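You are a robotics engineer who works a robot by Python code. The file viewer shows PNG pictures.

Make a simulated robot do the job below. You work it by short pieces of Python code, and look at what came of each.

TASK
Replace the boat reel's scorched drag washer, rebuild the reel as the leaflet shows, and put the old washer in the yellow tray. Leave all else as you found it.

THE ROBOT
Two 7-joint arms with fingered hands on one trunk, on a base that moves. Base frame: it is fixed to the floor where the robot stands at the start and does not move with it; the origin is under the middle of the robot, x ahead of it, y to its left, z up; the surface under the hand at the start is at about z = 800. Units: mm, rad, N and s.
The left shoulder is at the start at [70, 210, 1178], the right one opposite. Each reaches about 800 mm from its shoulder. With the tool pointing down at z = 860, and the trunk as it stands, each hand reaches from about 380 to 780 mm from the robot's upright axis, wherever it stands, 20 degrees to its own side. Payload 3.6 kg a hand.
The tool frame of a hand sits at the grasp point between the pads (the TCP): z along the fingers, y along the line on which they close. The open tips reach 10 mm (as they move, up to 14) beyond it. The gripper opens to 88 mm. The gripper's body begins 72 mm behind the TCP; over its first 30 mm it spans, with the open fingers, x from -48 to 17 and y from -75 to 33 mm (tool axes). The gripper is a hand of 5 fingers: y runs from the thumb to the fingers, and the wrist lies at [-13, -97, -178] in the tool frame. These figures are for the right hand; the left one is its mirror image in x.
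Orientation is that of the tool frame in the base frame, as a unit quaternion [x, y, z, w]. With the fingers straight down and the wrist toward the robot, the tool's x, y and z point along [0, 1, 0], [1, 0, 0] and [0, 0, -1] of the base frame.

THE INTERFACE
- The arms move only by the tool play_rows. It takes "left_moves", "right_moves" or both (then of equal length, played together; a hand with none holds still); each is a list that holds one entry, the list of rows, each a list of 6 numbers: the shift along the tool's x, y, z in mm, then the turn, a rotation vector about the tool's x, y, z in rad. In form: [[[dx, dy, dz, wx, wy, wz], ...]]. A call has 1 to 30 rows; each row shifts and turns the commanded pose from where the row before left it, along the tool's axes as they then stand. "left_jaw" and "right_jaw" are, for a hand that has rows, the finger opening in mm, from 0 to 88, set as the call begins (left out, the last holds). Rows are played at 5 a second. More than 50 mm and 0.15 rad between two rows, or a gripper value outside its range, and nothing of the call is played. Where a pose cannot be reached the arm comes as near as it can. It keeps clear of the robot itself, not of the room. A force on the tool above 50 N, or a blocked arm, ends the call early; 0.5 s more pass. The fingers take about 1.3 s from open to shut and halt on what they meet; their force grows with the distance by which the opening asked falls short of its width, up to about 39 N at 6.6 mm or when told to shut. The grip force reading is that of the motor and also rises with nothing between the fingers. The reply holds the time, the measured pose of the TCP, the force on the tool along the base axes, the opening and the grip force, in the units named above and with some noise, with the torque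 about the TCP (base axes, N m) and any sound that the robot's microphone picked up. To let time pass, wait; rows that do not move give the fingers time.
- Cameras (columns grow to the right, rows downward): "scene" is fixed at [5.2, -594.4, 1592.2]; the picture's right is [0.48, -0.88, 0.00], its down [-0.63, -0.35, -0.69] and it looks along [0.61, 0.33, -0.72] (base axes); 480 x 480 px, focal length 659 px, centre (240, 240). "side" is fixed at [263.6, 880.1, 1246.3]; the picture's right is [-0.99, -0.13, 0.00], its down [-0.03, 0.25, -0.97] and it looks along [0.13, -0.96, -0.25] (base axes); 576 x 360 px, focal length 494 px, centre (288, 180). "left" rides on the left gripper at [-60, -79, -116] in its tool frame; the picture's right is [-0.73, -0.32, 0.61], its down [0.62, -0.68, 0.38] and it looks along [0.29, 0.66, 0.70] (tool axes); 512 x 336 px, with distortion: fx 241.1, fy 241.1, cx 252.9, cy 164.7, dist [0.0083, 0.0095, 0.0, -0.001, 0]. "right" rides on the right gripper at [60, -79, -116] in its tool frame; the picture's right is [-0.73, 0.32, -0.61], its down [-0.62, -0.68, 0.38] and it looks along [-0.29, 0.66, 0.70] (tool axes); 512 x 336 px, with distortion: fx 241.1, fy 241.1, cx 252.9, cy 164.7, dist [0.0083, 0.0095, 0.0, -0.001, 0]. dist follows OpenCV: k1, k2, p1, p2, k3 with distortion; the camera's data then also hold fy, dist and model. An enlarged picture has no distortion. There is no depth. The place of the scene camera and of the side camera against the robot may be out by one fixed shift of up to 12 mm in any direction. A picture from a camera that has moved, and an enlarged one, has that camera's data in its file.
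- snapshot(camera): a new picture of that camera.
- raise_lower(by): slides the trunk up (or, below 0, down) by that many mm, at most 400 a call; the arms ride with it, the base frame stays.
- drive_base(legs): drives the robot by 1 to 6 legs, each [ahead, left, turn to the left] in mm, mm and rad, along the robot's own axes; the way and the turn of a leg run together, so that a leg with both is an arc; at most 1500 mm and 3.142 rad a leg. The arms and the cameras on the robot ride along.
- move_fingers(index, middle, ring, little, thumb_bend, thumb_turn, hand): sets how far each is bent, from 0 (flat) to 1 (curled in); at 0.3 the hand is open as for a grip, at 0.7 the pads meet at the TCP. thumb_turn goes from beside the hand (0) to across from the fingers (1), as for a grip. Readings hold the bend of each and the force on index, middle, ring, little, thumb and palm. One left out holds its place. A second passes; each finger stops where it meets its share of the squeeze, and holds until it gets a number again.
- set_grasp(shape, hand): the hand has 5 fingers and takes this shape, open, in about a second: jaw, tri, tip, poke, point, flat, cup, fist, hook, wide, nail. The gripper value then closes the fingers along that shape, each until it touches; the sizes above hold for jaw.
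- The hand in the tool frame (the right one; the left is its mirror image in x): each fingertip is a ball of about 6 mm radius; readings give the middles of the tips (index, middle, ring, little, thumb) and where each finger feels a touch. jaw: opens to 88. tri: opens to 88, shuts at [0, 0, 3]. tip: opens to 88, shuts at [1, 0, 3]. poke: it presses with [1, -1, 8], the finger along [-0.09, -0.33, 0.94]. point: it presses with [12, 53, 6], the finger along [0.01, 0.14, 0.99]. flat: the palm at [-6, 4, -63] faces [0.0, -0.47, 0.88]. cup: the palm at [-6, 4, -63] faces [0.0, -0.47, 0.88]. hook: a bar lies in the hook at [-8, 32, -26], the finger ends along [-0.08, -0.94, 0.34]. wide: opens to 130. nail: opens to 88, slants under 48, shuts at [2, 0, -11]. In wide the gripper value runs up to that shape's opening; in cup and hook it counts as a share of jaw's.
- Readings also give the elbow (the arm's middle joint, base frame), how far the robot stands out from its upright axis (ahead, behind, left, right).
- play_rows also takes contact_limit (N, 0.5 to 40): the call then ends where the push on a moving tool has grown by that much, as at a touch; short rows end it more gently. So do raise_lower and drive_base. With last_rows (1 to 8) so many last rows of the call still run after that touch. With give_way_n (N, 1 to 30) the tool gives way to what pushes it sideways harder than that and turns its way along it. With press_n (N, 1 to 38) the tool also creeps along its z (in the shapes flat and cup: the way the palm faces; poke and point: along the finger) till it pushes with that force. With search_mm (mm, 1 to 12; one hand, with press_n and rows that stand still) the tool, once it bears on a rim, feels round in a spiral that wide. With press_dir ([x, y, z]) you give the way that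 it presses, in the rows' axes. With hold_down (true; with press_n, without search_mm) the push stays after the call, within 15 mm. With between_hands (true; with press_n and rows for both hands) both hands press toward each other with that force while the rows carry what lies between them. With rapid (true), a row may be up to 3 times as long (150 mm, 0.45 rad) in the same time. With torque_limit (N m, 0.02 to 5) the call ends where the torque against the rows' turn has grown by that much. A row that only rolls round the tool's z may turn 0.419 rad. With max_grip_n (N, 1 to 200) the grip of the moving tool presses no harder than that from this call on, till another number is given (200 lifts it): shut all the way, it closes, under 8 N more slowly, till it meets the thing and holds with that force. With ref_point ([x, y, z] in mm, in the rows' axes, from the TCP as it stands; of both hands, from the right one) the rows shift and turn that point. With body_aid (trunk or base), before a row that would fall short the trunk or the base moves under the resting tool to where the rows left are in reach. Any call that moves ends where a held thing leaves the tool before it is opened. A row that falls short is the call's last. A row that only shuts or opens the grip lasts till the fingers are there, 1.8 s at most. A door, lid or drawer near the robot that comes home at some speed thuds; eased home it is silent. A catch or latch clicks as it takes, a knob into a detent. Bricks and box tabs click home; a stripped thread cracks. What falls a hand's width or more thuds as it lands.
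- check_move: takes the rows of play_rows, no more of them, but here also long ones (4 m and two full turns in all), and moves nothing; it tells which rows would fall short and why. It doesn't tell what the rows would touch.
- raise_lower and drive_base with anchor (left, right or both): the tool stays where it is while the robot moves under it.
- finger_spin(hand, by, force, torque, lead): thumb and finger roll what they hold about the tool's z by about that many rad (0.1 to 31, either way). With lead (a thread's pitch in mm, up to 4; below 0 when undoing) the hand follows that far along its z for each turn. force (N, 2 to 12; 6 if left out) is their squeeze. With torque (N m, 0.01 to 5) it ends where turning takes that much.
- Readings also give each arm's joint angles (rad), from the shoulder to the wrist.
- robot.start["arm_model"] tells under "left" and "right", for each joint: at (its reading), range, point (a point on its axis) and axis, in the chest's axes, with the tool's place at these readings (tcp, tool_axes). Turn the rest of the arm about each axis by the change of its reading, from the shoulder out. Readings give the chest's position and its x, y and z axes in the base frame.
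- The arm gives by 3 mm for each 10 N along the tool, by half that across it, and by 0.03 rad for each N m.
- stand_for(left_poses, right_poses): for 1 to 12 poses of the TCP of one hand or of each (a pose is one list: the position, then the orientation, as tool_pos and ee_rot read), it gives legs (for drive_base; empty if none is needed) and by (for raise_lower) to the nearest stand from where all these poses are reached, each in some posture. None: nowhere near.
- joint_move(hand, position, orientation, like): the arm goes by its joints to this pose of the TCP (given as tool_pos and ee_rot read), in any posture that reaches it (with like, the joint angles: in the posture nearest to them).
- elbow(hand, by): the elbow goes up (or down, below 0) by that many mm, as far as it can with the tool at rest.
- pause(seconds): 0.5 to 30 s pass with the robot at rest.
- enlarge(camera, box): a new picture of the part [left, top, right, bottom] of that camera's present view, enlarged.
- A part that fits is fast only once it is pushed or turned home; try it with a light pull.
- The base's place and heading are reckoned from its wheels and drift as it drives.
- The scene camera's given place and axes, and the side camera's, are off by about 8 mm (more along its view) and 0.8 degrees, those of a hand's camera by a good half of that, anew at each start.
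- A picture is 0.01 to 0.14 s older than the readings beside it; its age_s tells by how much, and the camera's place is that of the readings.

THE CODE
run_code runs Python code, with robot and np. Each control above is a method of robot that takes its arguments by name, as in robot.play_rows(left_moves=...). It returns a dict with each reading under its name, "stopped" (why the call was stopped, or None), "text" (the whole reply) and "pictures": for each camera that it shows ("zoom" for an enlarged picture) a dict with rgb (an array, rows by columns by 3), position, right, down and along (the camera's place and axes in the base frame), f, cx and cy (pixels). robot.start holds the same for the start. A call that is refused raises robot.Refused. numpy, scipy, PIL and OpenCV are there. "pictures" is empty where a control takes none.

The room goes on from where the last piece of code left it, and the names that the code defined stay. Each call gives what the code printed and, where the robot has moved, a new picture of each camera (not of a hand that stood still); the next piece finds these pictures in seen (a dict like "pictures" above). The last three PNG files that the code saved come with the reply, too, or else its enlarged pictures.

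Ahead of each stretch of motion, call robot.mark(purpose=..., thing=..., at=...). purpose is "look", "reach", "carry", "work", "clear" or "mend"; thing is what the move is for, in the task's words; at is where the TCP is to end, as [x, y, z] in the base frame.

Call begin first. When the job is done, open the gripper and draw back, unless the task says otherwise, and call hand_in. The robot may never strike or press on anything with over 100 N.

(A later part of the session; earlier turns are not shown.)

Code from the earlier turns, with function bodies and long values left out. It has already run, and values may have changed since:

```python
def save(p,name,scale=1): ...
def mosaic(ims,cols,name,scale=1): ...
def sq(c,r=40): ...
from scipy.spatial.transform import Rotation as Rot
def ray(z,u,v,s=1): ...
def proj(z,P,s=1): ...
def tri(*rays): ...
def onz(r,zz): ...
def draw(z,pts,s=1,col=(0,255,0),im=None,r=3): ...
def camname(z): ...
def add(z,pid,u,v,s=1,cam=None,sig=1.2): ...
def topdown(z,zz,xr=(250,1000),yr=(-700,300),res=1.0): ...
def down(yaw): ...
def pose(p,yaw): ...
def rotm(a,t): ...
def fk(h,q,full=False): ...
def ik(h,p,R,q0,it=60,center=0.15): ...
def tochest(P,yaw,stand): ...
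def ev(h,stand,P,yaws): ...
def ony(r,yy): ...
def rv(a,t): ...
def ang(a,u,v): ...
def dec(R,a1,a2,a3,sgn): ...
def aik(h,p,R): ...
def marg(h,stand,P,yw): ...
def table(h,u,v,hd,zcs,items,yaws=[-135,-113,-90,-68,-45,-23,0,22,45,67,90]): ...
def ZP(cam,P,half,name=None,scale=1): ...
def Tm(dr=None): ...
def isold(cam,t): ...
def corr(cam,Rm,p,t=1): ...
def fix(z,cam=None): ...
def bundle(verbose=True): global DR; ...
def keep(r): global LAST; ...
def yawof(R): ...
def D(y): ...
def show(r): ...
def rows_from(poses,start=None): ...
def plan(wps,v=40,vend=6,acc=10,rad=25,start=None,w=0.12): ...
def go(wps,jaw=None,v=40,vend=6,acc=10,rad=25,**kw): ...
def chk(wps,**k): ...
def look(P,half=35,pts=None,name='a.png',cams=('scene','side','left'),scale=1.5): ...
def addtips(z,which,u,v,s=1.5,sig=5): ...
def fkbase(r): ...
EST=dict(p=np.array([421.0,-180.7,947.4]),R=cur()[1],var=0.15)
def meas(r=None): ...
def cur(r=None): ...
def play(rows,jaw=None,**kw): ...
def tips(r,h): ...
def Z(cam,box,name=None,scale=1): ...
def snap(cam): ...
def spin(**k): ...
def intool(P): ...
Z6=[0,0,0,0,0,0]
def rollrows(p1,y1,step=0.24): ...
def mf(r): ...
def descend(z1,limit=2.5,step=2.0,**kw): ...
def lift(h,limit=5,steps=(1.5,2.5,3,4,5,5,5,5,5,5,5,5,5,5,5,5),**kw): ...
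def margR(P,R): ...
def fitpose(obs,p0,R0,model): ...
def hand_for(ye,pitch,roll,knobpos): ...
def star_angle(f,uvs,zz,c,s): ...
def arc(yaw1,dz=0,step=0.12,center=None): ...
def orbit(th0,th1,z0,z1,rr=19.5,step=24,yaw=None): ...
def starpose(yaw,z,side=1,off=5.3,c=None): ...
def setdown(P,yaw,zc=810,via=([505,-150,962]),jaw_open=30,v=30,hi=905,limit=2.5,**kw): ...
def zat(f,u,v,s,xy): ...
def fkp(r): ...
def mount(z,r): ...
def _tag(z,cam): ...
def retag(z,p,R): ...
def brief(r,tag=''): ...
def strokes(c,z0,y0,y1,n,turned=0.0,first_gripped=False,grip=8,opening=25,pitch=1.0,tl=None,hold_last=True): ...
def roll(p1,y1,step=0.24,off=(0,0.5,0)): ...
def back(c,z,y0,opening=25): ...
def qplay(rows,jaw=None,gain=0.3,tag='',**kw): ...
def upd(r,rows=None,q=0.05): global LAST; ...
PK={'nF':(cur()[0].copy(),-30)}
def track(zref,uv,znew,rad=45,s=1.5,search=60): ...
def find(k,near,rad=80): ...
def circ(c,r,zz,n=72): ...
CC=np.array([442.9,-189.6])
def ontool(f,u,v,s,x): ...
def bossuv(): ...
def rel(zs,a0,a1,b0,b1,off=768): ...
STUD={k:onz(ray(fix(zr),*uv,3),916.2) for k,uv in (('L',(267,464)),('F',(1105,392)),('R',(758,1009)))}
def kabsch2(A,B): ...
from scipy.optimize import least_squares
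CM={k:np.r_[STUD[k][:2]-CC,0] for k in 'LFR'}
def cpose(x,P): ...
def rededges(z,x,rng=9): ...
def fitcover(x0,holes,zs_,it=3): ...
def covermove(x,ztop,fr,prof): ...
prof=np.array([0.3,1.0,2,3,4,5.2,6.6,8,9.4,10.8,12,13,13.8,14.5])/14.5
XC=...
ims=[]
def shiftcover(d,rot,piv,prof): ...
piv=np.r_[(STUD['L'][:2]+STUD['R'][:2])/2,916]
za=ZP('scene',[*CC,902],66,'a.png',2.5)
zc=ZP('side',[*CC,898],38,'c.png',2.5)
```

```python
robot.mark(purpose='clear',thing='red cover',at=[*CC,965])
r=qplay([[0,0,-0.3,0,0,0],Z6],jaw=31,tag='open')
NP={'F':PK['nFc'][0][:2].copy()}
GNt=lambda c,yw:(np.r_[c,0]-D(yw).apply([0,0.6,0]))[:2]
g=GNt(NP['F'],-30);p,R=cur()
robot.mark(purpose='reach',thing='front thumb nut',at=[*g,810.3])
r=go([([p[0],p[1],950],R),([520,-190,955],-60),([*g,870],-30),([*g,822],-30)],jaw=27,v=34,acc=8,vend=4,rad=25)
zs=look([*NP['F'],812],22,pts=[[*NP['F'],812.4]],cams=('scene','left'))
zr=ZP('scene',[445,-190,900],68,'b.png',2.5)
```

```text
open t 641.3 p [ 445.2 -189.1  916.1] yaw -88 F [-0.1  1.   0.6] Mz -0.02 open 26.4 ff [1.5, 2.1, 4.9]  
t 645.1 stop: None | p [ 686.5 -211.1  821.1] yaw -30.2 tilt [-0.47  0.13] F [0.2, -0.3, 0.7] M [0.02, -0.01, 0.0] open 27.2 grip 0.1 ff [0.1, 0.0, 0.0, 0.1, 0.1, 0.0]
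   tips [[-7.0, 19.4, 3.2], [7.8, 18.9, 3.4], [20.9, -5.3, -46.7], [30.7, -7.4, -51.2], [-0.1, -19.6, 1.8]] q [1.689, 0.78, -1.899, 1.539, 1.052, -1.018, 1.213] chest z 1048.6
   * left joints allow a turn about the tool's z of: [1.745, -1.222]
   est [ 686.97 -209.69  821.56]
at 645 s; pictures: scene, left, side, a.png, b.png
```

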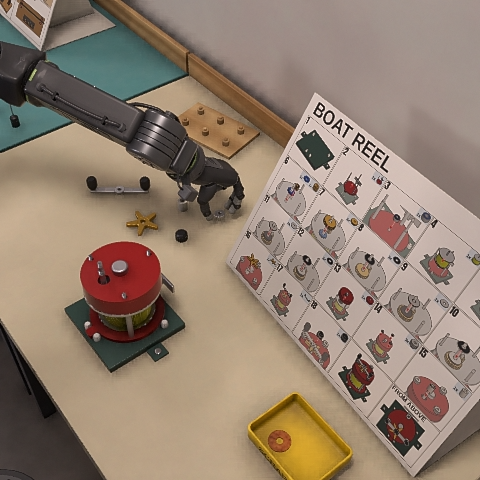

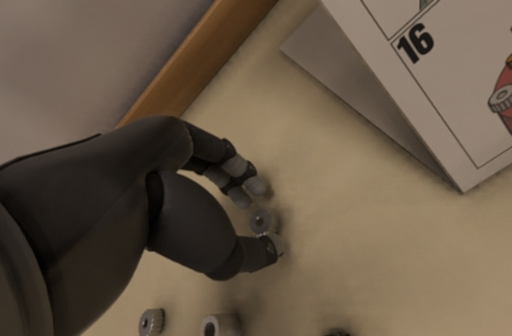

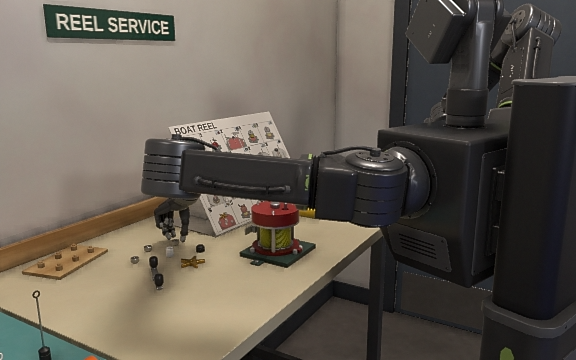

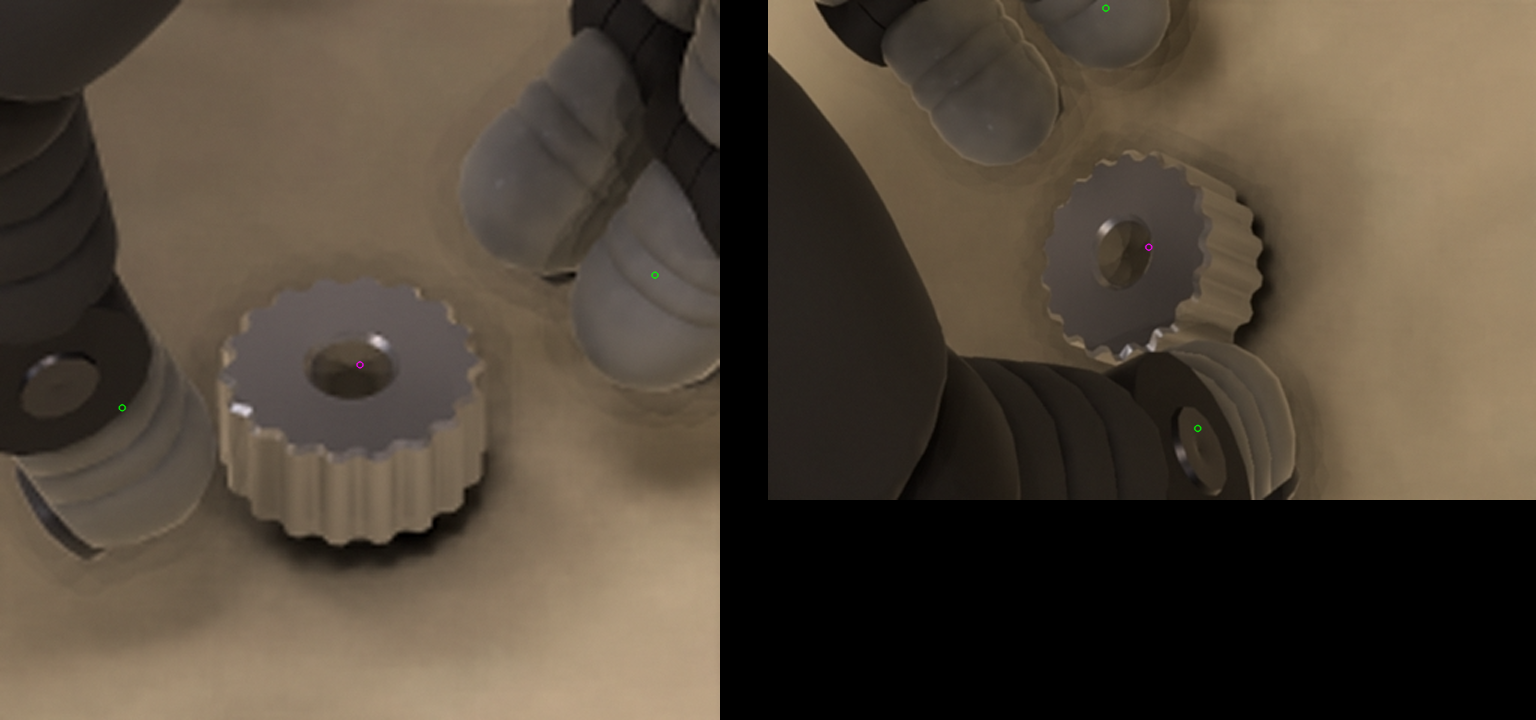

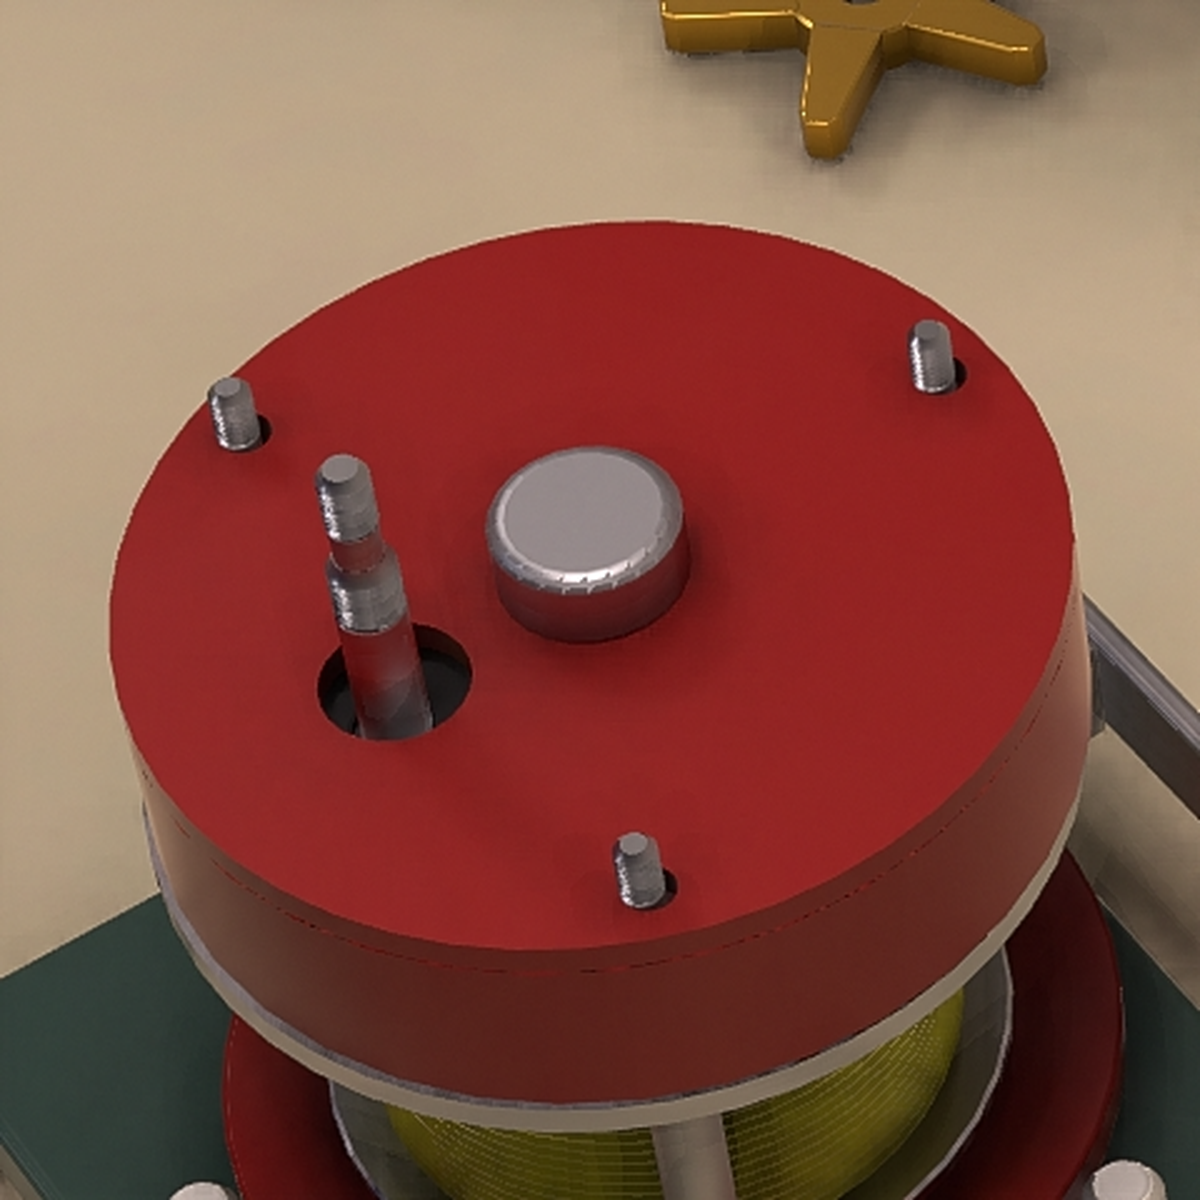

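```python
def nutoff(zs,a,b,ztop=812.4):
    A=onz(ray(fix(zs[0]),*a,1.5),ztop);B=onz(ray(fix(zs[1]),b[0]-768,b[1],1.5),ztop);Q,e=tri(ray(fix(zs[0]),*a,1.5),ray(fix(zs[1]),b[0]-768,b[1],1.5))
    print('scene',A,intool(A),'hand',B,intool(B),'tri',Q,e,intool(Q));return intool(B),intool(Q)
o1,o2=nutoff(zs,(351,366),(1123,252))
STUD={k:onz(ray(fix(zr),*uv,2.5),915.8) for k,uv in (('L',(229,386)),('F',(929,329)),('R',(635,843)))};print(STUD,onz(ray(fix(zr),342,467,2.5),944.5))
```

```text
scene [ 687.5  -208.17  812.4 ] [ 1.59 -0.27  9.16] hand [ 690.16 -207.05  812.4 ] [3.9  1.47 9.15] tri [ 691.45 -206.52  809.3 ] [0.93, 0.93] [ 5.    2.33 12.25]
{'L': array([ 441.6 , -143.41,  915.8 ]), 'F': array([ 486.49, -208.85,  915.8 ]), 'R': array([ 408.41, -221.96,  915.8 ])} [ 419.15 -180.59  944.5 ]
at 645 s; pictures: none, as the robot has not moved
```

```python
def handfix(obs_scene,obs_hand):
    """obs_scene: (zoom,tool point,uv,scale); obs_hand: (zoom,world point,uv,scale) -> shift of the true hand against EST"""
    p,R=cur()
    def res(d):
        o=[]
        for z,T,uv,s in obs_scene:
            f=fix(z);P=p+d+R.apply(T);o+=list((proj(f,P)-np.array(uv)/s)*np.linalg.norm(P-f['position'])/f['f'])
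        for z,P,uv,s in obs_hand:
            f=fix(z);o+=list(2*(proj(f,np.array(P)-d)-np.array(uv)/s)*np.linalg.norm(P-f['position'])/f['f'])
        return np.r_[o,0.15*d]
    so=least_squares(res,np.zeros(3));print('shift',so.x,'res',so.fun[:-3]);return so.x
NF=np.array([687.6,-208.3,812.4])
d=handfix([(zs[0],[0,-20,2.5],(124,460),1.5),(zs[0],[-7,19.3,3],(654,310),1.5),(zs[0],[7.3,19.3,3],(540,193),1.5)],[(zs[1],NF,(1123-768,252),1.5)])
print(cur()[0]+d,meas()[0])
```

```text
shift [-1.28 -0.95 -2.  ] res [-0.29 -0.53  0.19 -0.04  0.67 -0.33 -0.37 -0.32]
[ 685.69 -210.64  819.57] [ 686.5 -211.1  821.1]
at 645 s; pictures: none, as the robot has not moved
```

```python
EST['p']=EST['p']+d
def picknut(c,yw=-30,z=810.8,grip=8):
    p,R=cur();g=GNt(c,yw)
    qplay(rows_from([(np.r_[p[:2]+(g-p[:2])*s,p[2]+(z-p[2])*t],D(yw)) for s,t in ((0.55,0.15),(0.95,0.45),(1,0.78),(1,1))]),tag='down',gain=0)
    r=qplay([Z6]*6,jaw=0,max_grip_n=grip,tag='grip',gain=0);print(r['left_fingertips'],r.get('left_touch'));return r
r=picknut(NF[:2])
YS=-15
def tostud(k,yw=YS,z=931,via=None):
    p,R=cur();g=GNt(STUD[k][:2],yw)
    robot.mark(purpose='carry',thing={'F':'front','R':'right','L':'left'}[k]+' thumb nut',at=[*g,922])
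    wps=[([p[0],p[1],860],R)]+(via or [([560,-205,952],-22)])+[([*g,958],yw),([*g,z],yw)]
    return go(wps,v=32,acc=7,vend=3,rad=25)
if r['left_finger forces'][4]>2: r=tostud('F')
zs=look([*STUD['F'][:2],922],20)
```

```text
down t 646.3 p [ 688.2 -208.3  812.4] yaw -30 F [ 0.8 -0.7 -0.3] Mz -0.02 open 27.2 ff [0.0, 0.1, 0.1]  
grip t 648.6 p [ 688.1 -208.4  812.2] yaw -30 F [ 0.09 -0.04  0.03] Mz 0.02 open 12.7 ff [3.9, 3.3, 6.3]  
[[-7.1, 11.8, 3.2], [6.7, 10.3, 2.9], [21.3, -4.4, -54.2], [30.7, -4.6, -59.5], [-1.6, -13.1, 2.4]] [[-4.6, 8.3, 3.4], [3.6, 7.1, 2.9], None, None, [-0.8, -7.9, 2.0]]
t 653.0 stop: None | p [ 486.4 -206.1  932.3] yaw -15.3 tilt [ 0.14 -0.18] F [-0.7, -0.8, -0.8] M [0.02, 0.0, 0.0] open 12.6 grip 8.0 ff [4.0, 2.9, 0.0, 0.0, 6.6, 0.0]
   tips [[-7.1, 11.8, 3.2], [6.7, 10.3, 2.9], [22.1, -4.4, -55.2], [30.7, -4.6, -59.5], [-1.1, -11.2, 1.9]] q [2.367, 0.431, -2.248, 2.082, 1.457, -1.255, 2.021] chest z 1047.6
   * left_touch: [[-6.3, 9.5, 2.9], [4.4, 7.0, 2.3], -, -, [-1.7, -8.4, 2.3]]
   * left joints allow a turn about the tool's z of: [2.793, -1.047]
   est [ 486.15 -207.43  931.63]
at 653 s; pictures: scene, left, side, a.png
```

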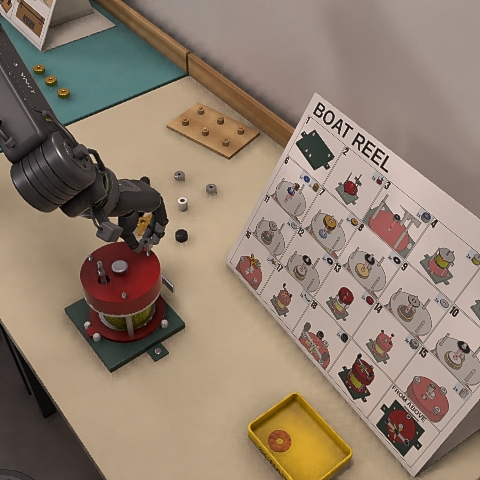

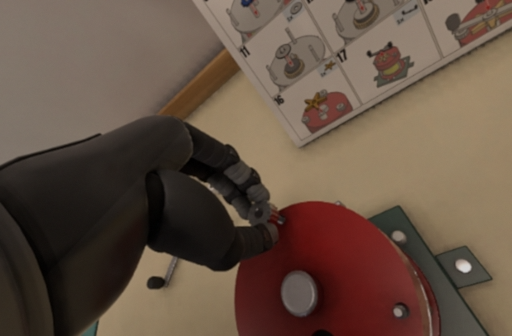

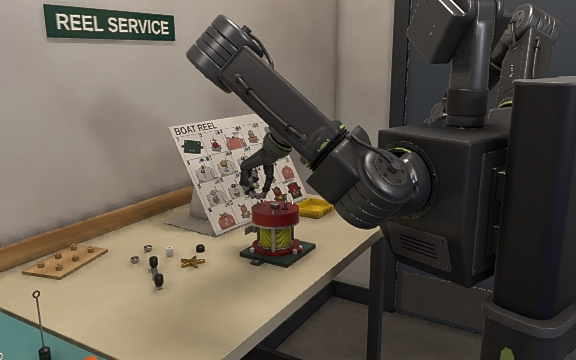

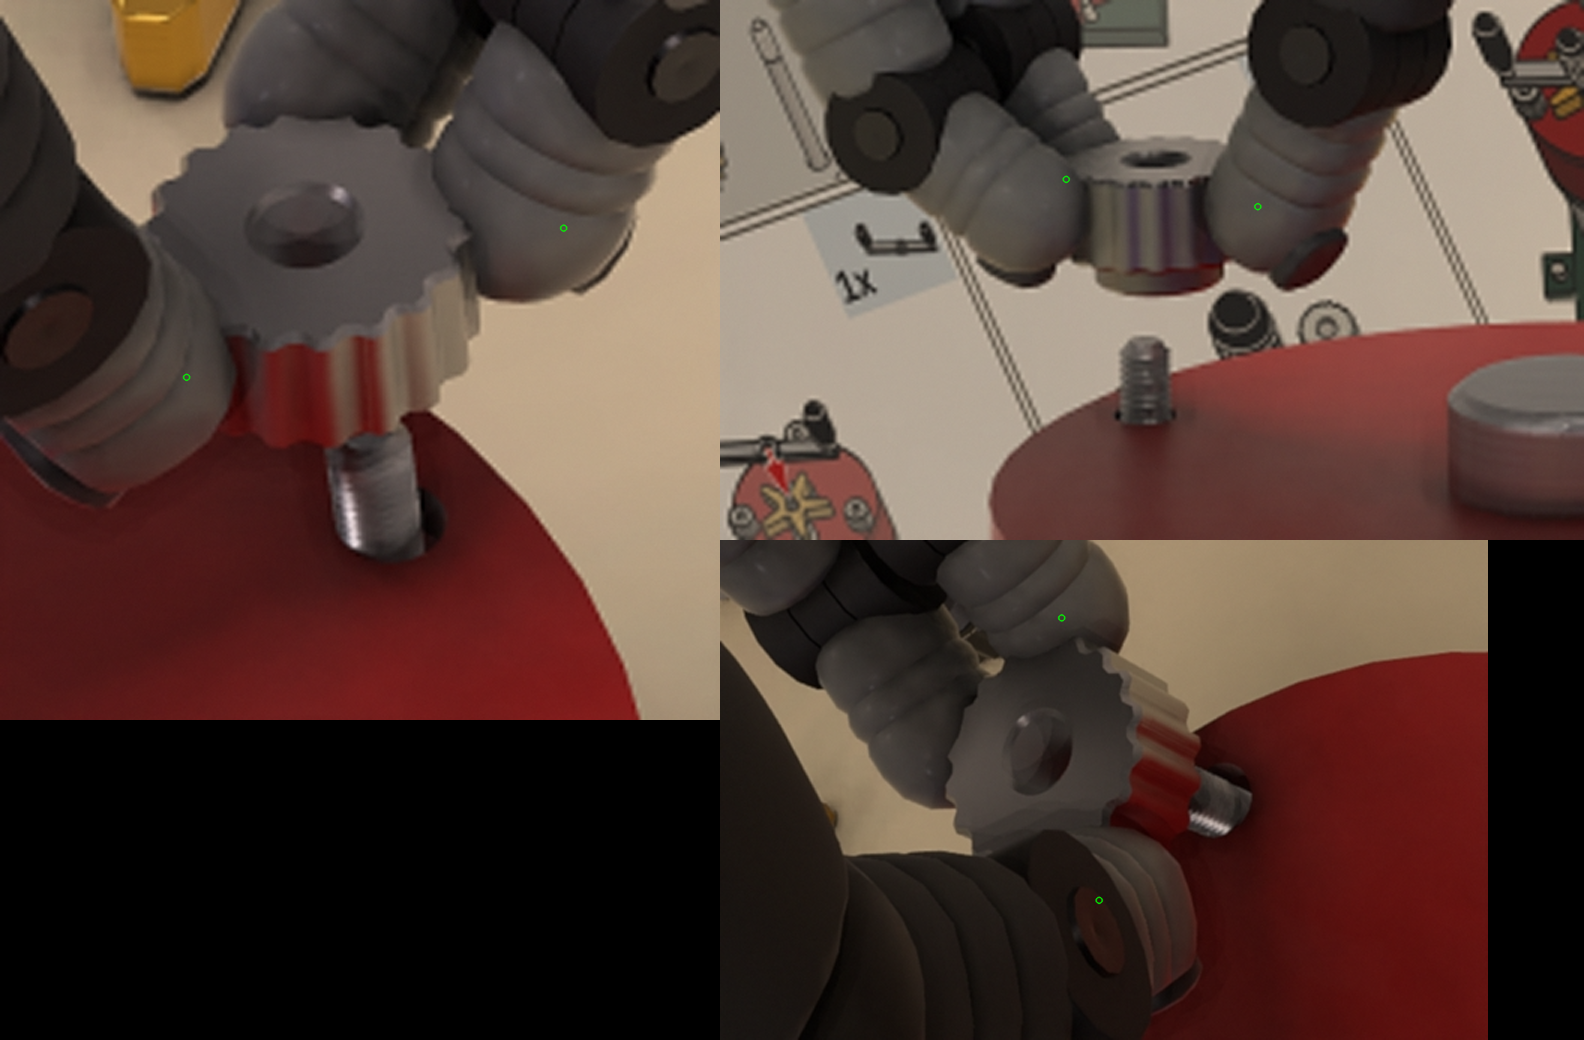

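```python
Nt,e=tri(ray(fix(zs[0]),304,224,1.5),ray(fix(zs[1]),1157-720,159,1.5));print(Nt,e,intool(Nt))
St,e=tri(ray(fix(zr),929,329,2.5),ray(fix(zs[1]),1144-720,340,1.5));print(St,e)
d=St-Nt+[0.2,0,0];print(d)
def onstud(d,gap,depth=7.5,limit=2.0):
    p,R=cur();pr=[(0.6,gap*0.3),(1,gap*0.6),(1,gap-1)]+[(1,gap+z) for z in np.arange(0,depth+0.1,1.07)]
    return play(rows_from([(p+np.r_[np.array(d[:2])*s,-z],R) for s,z in pr]),contact_limit=limit)
r=onstud(d,Nt[2]-12-St[2])
zs=look([*STUD['F'][:2],917],20)
```

```text
[ 485.03 -207.32  933.68] [0.08, 0.08] [-0.18 -1.11 -2.05]
[ 486.81 -208.57  915.29] [0.05, 0.05]
[  1.98  -1.25 -18.4 ]
t 654.8 stop: stopped in row 7 (left hand): the force on the tool changed by as much as was asked; the commanded pose now lies on the row's line, as far along as the tool got | p [ 489.1 -208.9  926.1] yaw -15.3 tilt [ 0.14 -0.18] F [-0.4, 0.3, 0.1] M [0.01, 0.03, -0.04] open 11.4 grip 8.5 ff [3.9, 2.6, 0.0, 0.0, 6.8, 0.0]
   tips [[-8.2, 11.6, 2.8], [7.9, 10.3, 3.3], [22.1, -4.4, -55.2], [30.7, -4.6, -59.5], [-0.4, -11.5, 2.4]] q [2.358, 0.421, -2.267, 2.07, 1.443, -1.234, 2.028] chest z 1047.8
   * left_touch: [[-6.1, 9.1, 3.5], [4.7, 7.3, 3.1], -, -, [-1.2, -8.3, 1.8]]
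   * left joints allow a turn about the tool's z of: [2.793, -1.047]
   * stopped in row 7 (left hand): the force on the tool changed by as much as was asked; the commanded pose now lies on the row's line, as far along as the tool got
   est [ 489.1 -208.9  926.1]
at 655 s; pictures: scene, left, side, a.png
```

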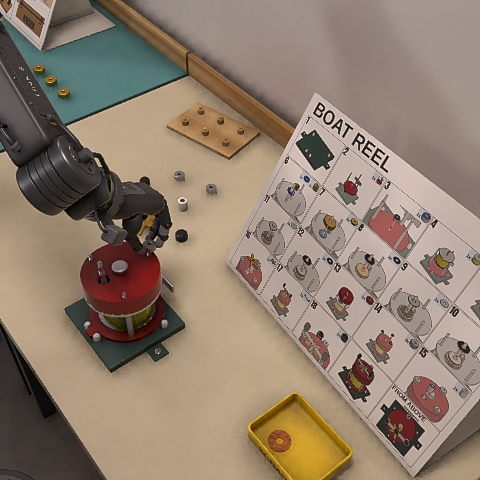

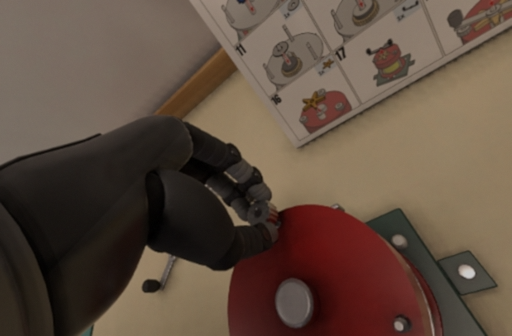

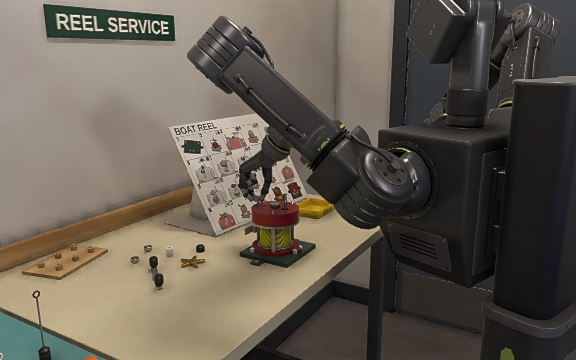

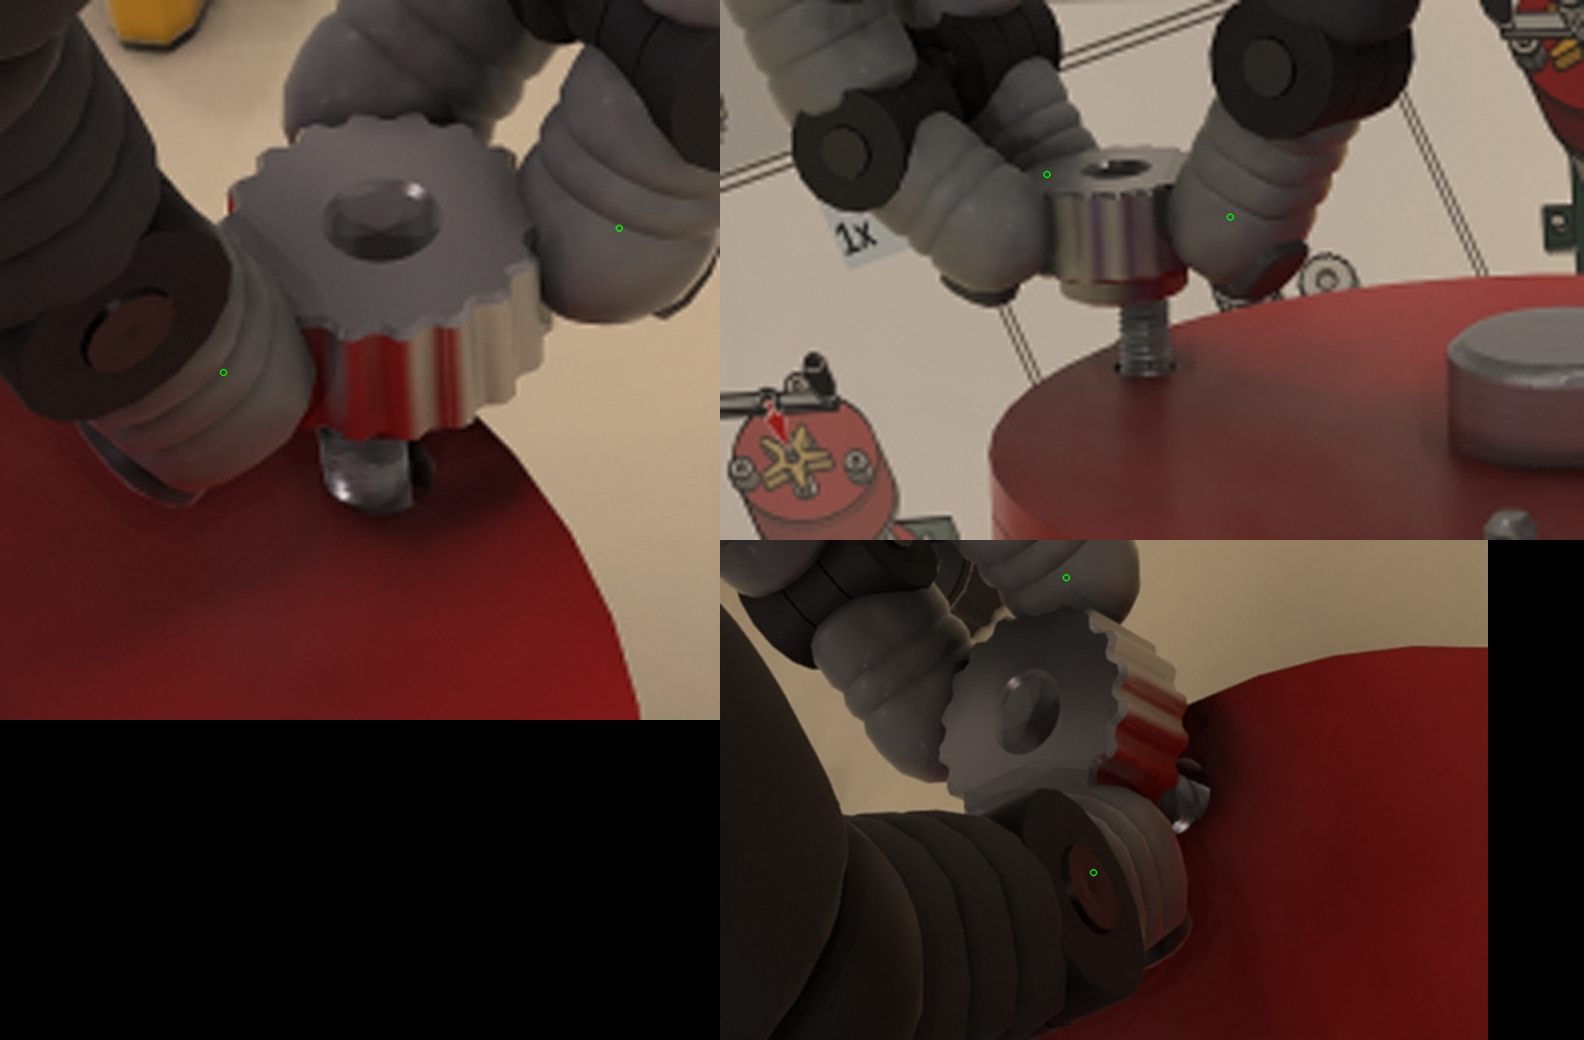

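```python
Nt,e=tri(ray(fix(zs[0]),382,219,1.5),ray(fix(zs[1]),1116-720,168,1.5));print(Nt,e,intool(Nt))
d=St-Nt+[0.7,0,0];print(d)
p,R=cur()
r=qplay(rows_from([(p+np.r_[d[:2]*s,z],R) for s,z in ((0.1,0.8),(0.6,1.0),(1,1.0),(1,0.6))]),tag='shift',gain=0)
zs=look([*STUD['F'][:2],917],20)
```

```text
[ 489.49 -209.77  927.17] [0.02, 0.02] [-0.74  0.61 -1.07]
[ -1.99   1.2  -11.88]
shift t 656.0 p [ 487.3 -207.5  926.3] yaw -15 F [-0.2 -0.6  1. ] Mz -0.02 open 12.6 ff [3.7, 1.9, 5.0]
at 656 s; pictures: scene, side, a.png
```

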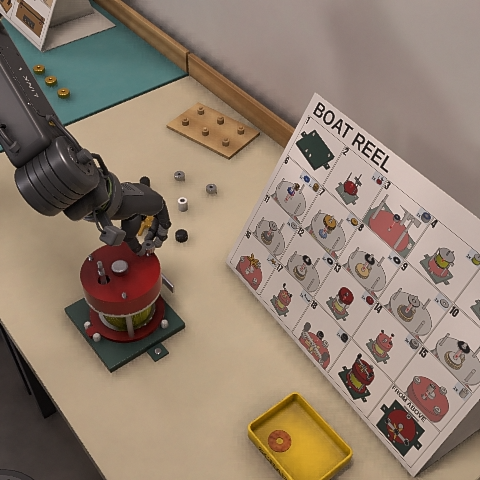

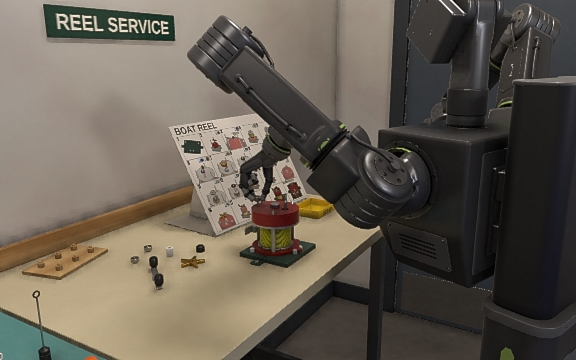

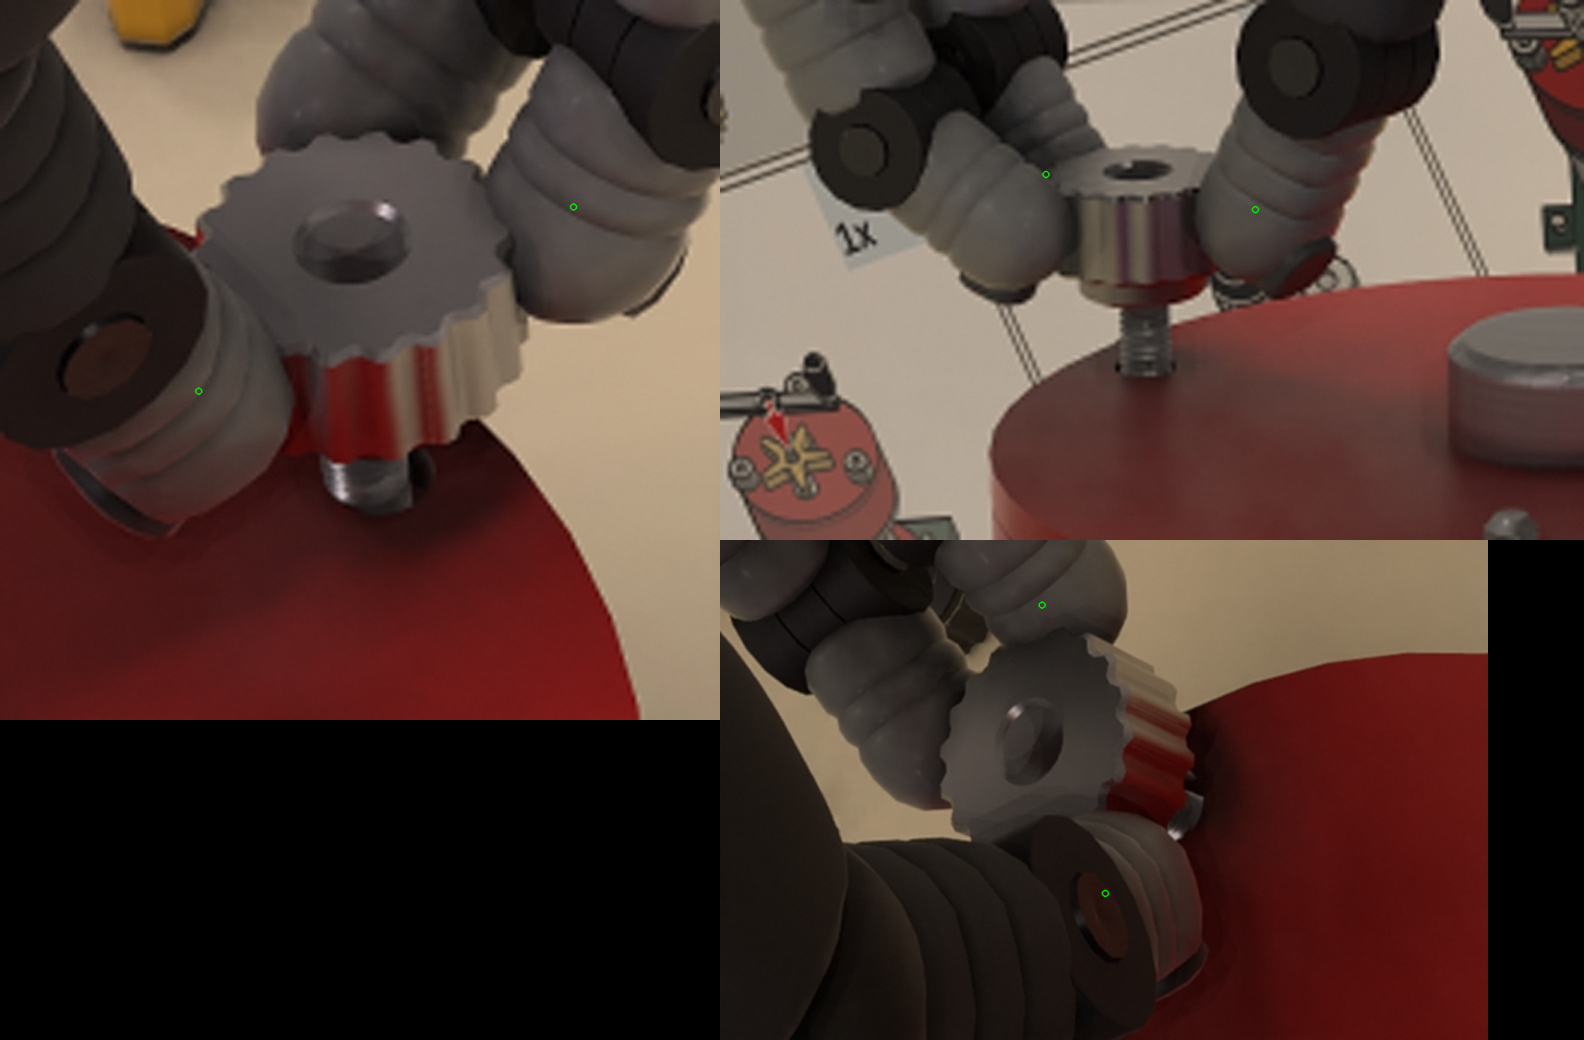

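```python
Nt,e=tri(ray(fix(zs[0]),352,240,1.5),ray(fix(zs[1]),1138-720,170,1.5));print(Nt,e,St-Nt)
p,R=cur()
r=play(rows_from([(p+[0,0,-z],R) for z in (0.7,1.5,2.4,3.3,4.2,5.1,6,6.8,7.5)]),contact_limit=2.2)
zs=look([*STUD['F'][:2],915],20)
```

```text
[ 487.27 -209.19  927.21] [0.03, 0.03] [ -0.47   0.62 -11.93]
t 658.5 stop: stopped in row 9 (left hand): the force on the tool changed by as much as was asked; the commanded pose now lies on the row's line, as far along as the tool got | p [ 487.5 -207.1  920.8] yaw -15.3 tilt [ 0.14 -0.18] F [-0.3, 0.4, 0.3] M [-0.03, 0.03, 0.0] open 11.6 grip 6.4 ff [4.5, 3.0, 0.1, 0.1, 6.7, 0.0]
   tips [[-7.9, 12.8, 2.5], [6.6, 10.2, 3.3], [22.1, -4.4, -55.2], [30.7, -4.6, -59.5], [0.0, -13.0, 3.1]] q [2.347, 0.419, -2.269, 2.08, 1.429, -1.234, 2.046] chest z 1047.8
   * left_touch: [[-6.0, 8.0, 3.1], [4.1, 6.3, 3.2], -, -, [-0.6, -7.0, 3.0]]
   * left joints allow a turn about the tool's z of: [2.793, -1.047]
   * stopped in row 9 (left hand): the force on the tool changed by as much as was asked; the commanded pose now lies on the row's line, as far along as the tool got
   est [ 487.5 -207.1  920.8]
at 659 s; pictures: scene, left, side, a.png
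```

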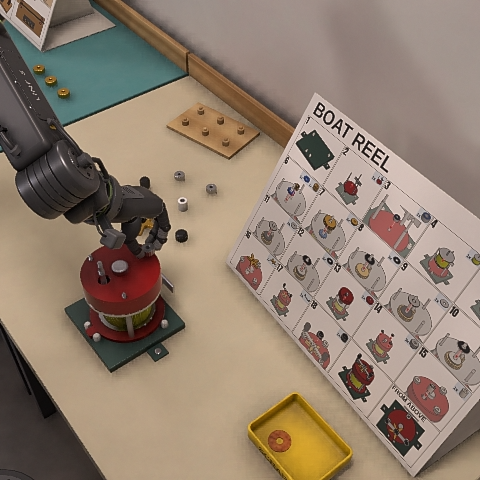

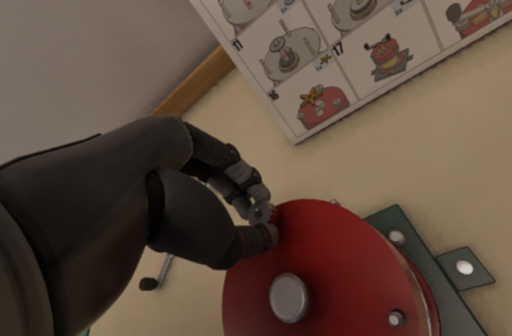

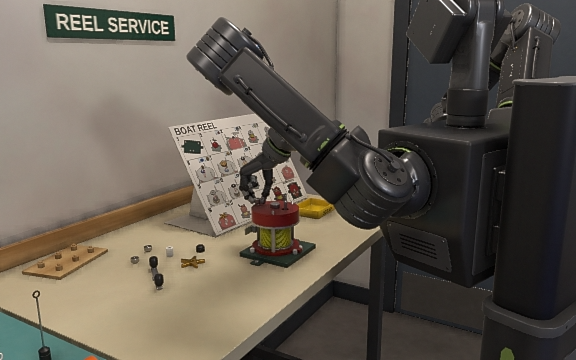

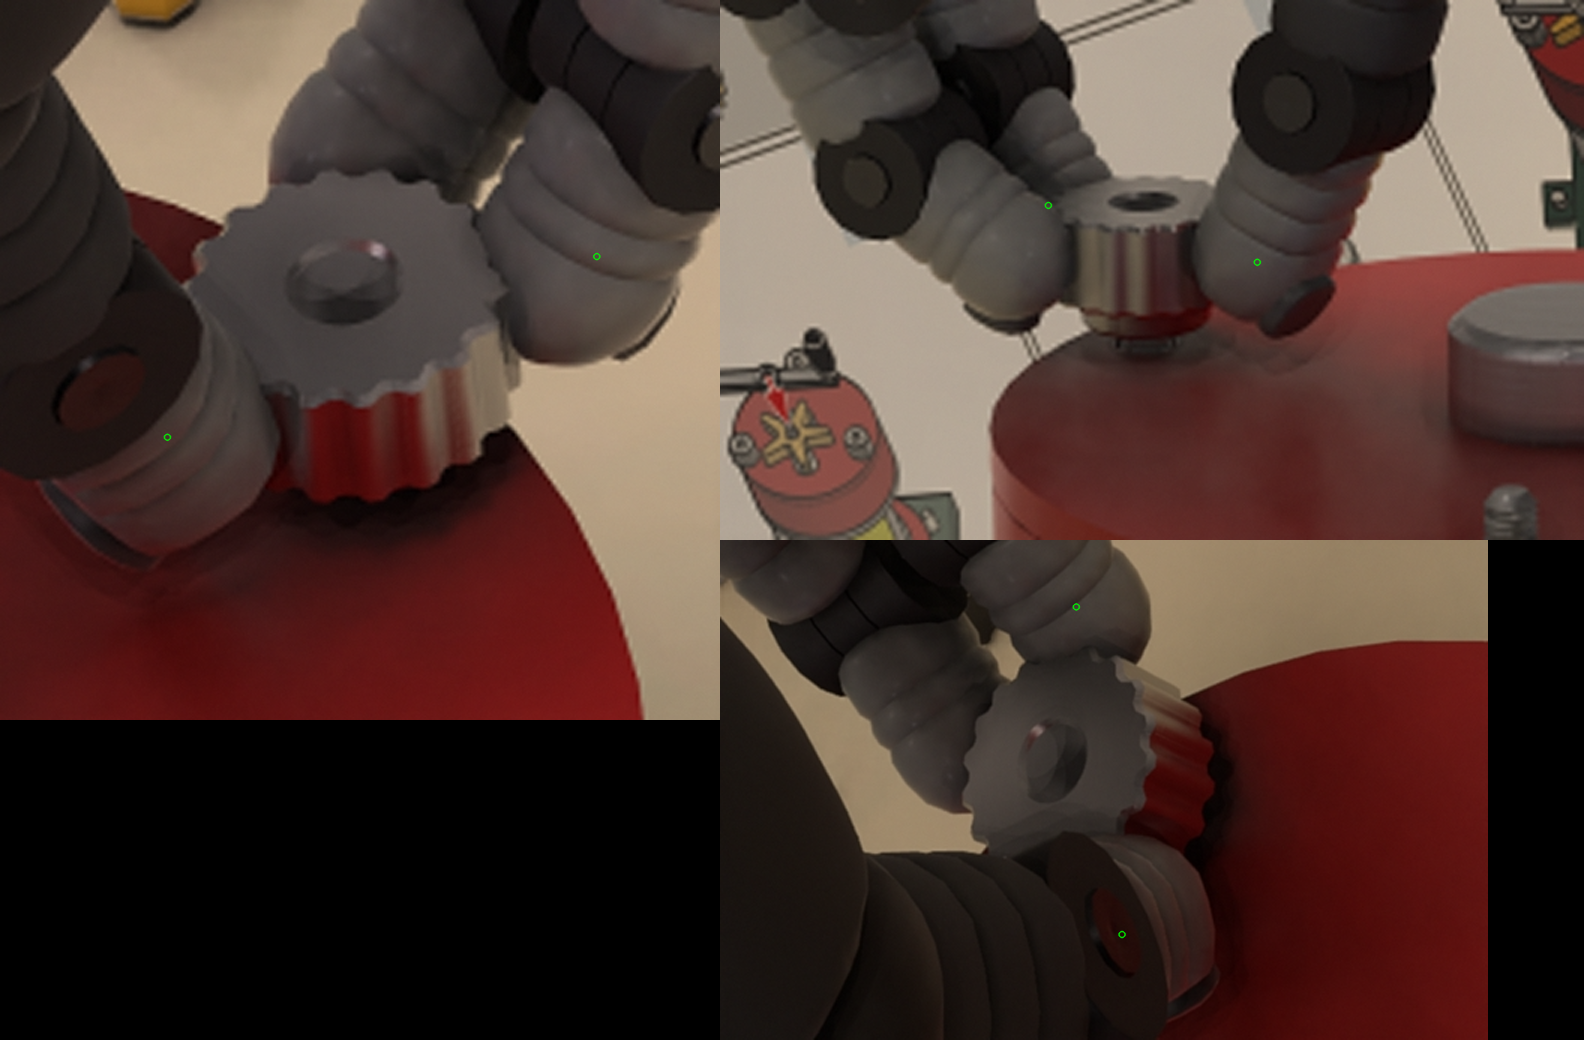

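```python
def nuttop(zs,a,b):
    Nt,e=tri(ray(fix(zs[0]),*a,1.5),ray(fix(zs[1]),b[0]-720,b[1],1.5));print(Nt,e);return Nt
nuttop(zs,(343,281),(1144,201))
robot.mark(purpose='work',thing='front thumb nut',at=[486.8,-208.6,919])
c=np.array([487.3,-208.1]);EST['p']=np.r_[GNt(c,-15.3),920.8]
TN=strokes(c,920.6,12,-120,1,turned=0,first_gripped=True,pitch=0.75)
back(c,921.3+0.75*TN/360,12)
TN=strokes(c,921.3,12,-120,3,turned=TN,pitch=0.75,hold_last=False);print(TN,TN/360)
zq=ZP('side',[486.8,-208.6,915],12,'a.png',2)
print('top',zat(fix(zq),576,360,2,[486.8,-208.6]))
```

```text
[ 486.63 -208.42  921.98] [0.01, 0.01]
turn t 660.9 p [ 490.2 -207.6  922.2] yaw -120 F [ 2.23 -2.32 -0.47] Mz 0.04 open 11.7 ff [5.1, 6.7, 7.0]  
back t 664.1 p [ 486.4 -206.9  919.7] yaw 12 F [-0.4  0.1  0. ] Mz -0.03 open 26.1 ff [0.0, 0.0, 0.0]  
turn t 667.5 p [ 487.2 -209.   918.7] yaw -120 F [ 2.99 -2.28  0.31] Mz 0.05 open 10.9 ff [4.1, 6.6, 7.1]  
back t 671.6 p [ 484.5 -207.5  919.8] yaw 12 F [ 0.4 -1.2  0.3] Mz 0.03 open 23.8 ff [0.0, 0.0, 0.1]  
turn t 675.2 p [ 488.4 -207.6  920.2] yaw -120 F [ 1.58 -0.9  -0.01] Mz 0.0 open 11.1 ff [5.2, 4.8, 6.6]  
back t 678.5 p [ 485.8 -207.5  921.5] yaw 12 F [0.3 0.2 0.4] Mz -0.03 open 26.1 ff [0.0, 0.0, 0.0]  
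turn t 682.5 p [ 488.4 -206.9  919.3] yaw -120 F [-0.13 -2.09  2.78] Mz 0.03 open 12.6 ff [5.3, 6.6, 6.9]  
back t 686.2 p [ 486.8 -208.1  919. ] yaw 12 F [-0.4  0.3 -0.4] Mz -0.02 open 26.6 ff [0.0, 0.0, 0.1]  
-500.64676270184555 -1.390685451949571
top 915.056673323221
at 686 s; pictures: scene, left, side, a.png
```

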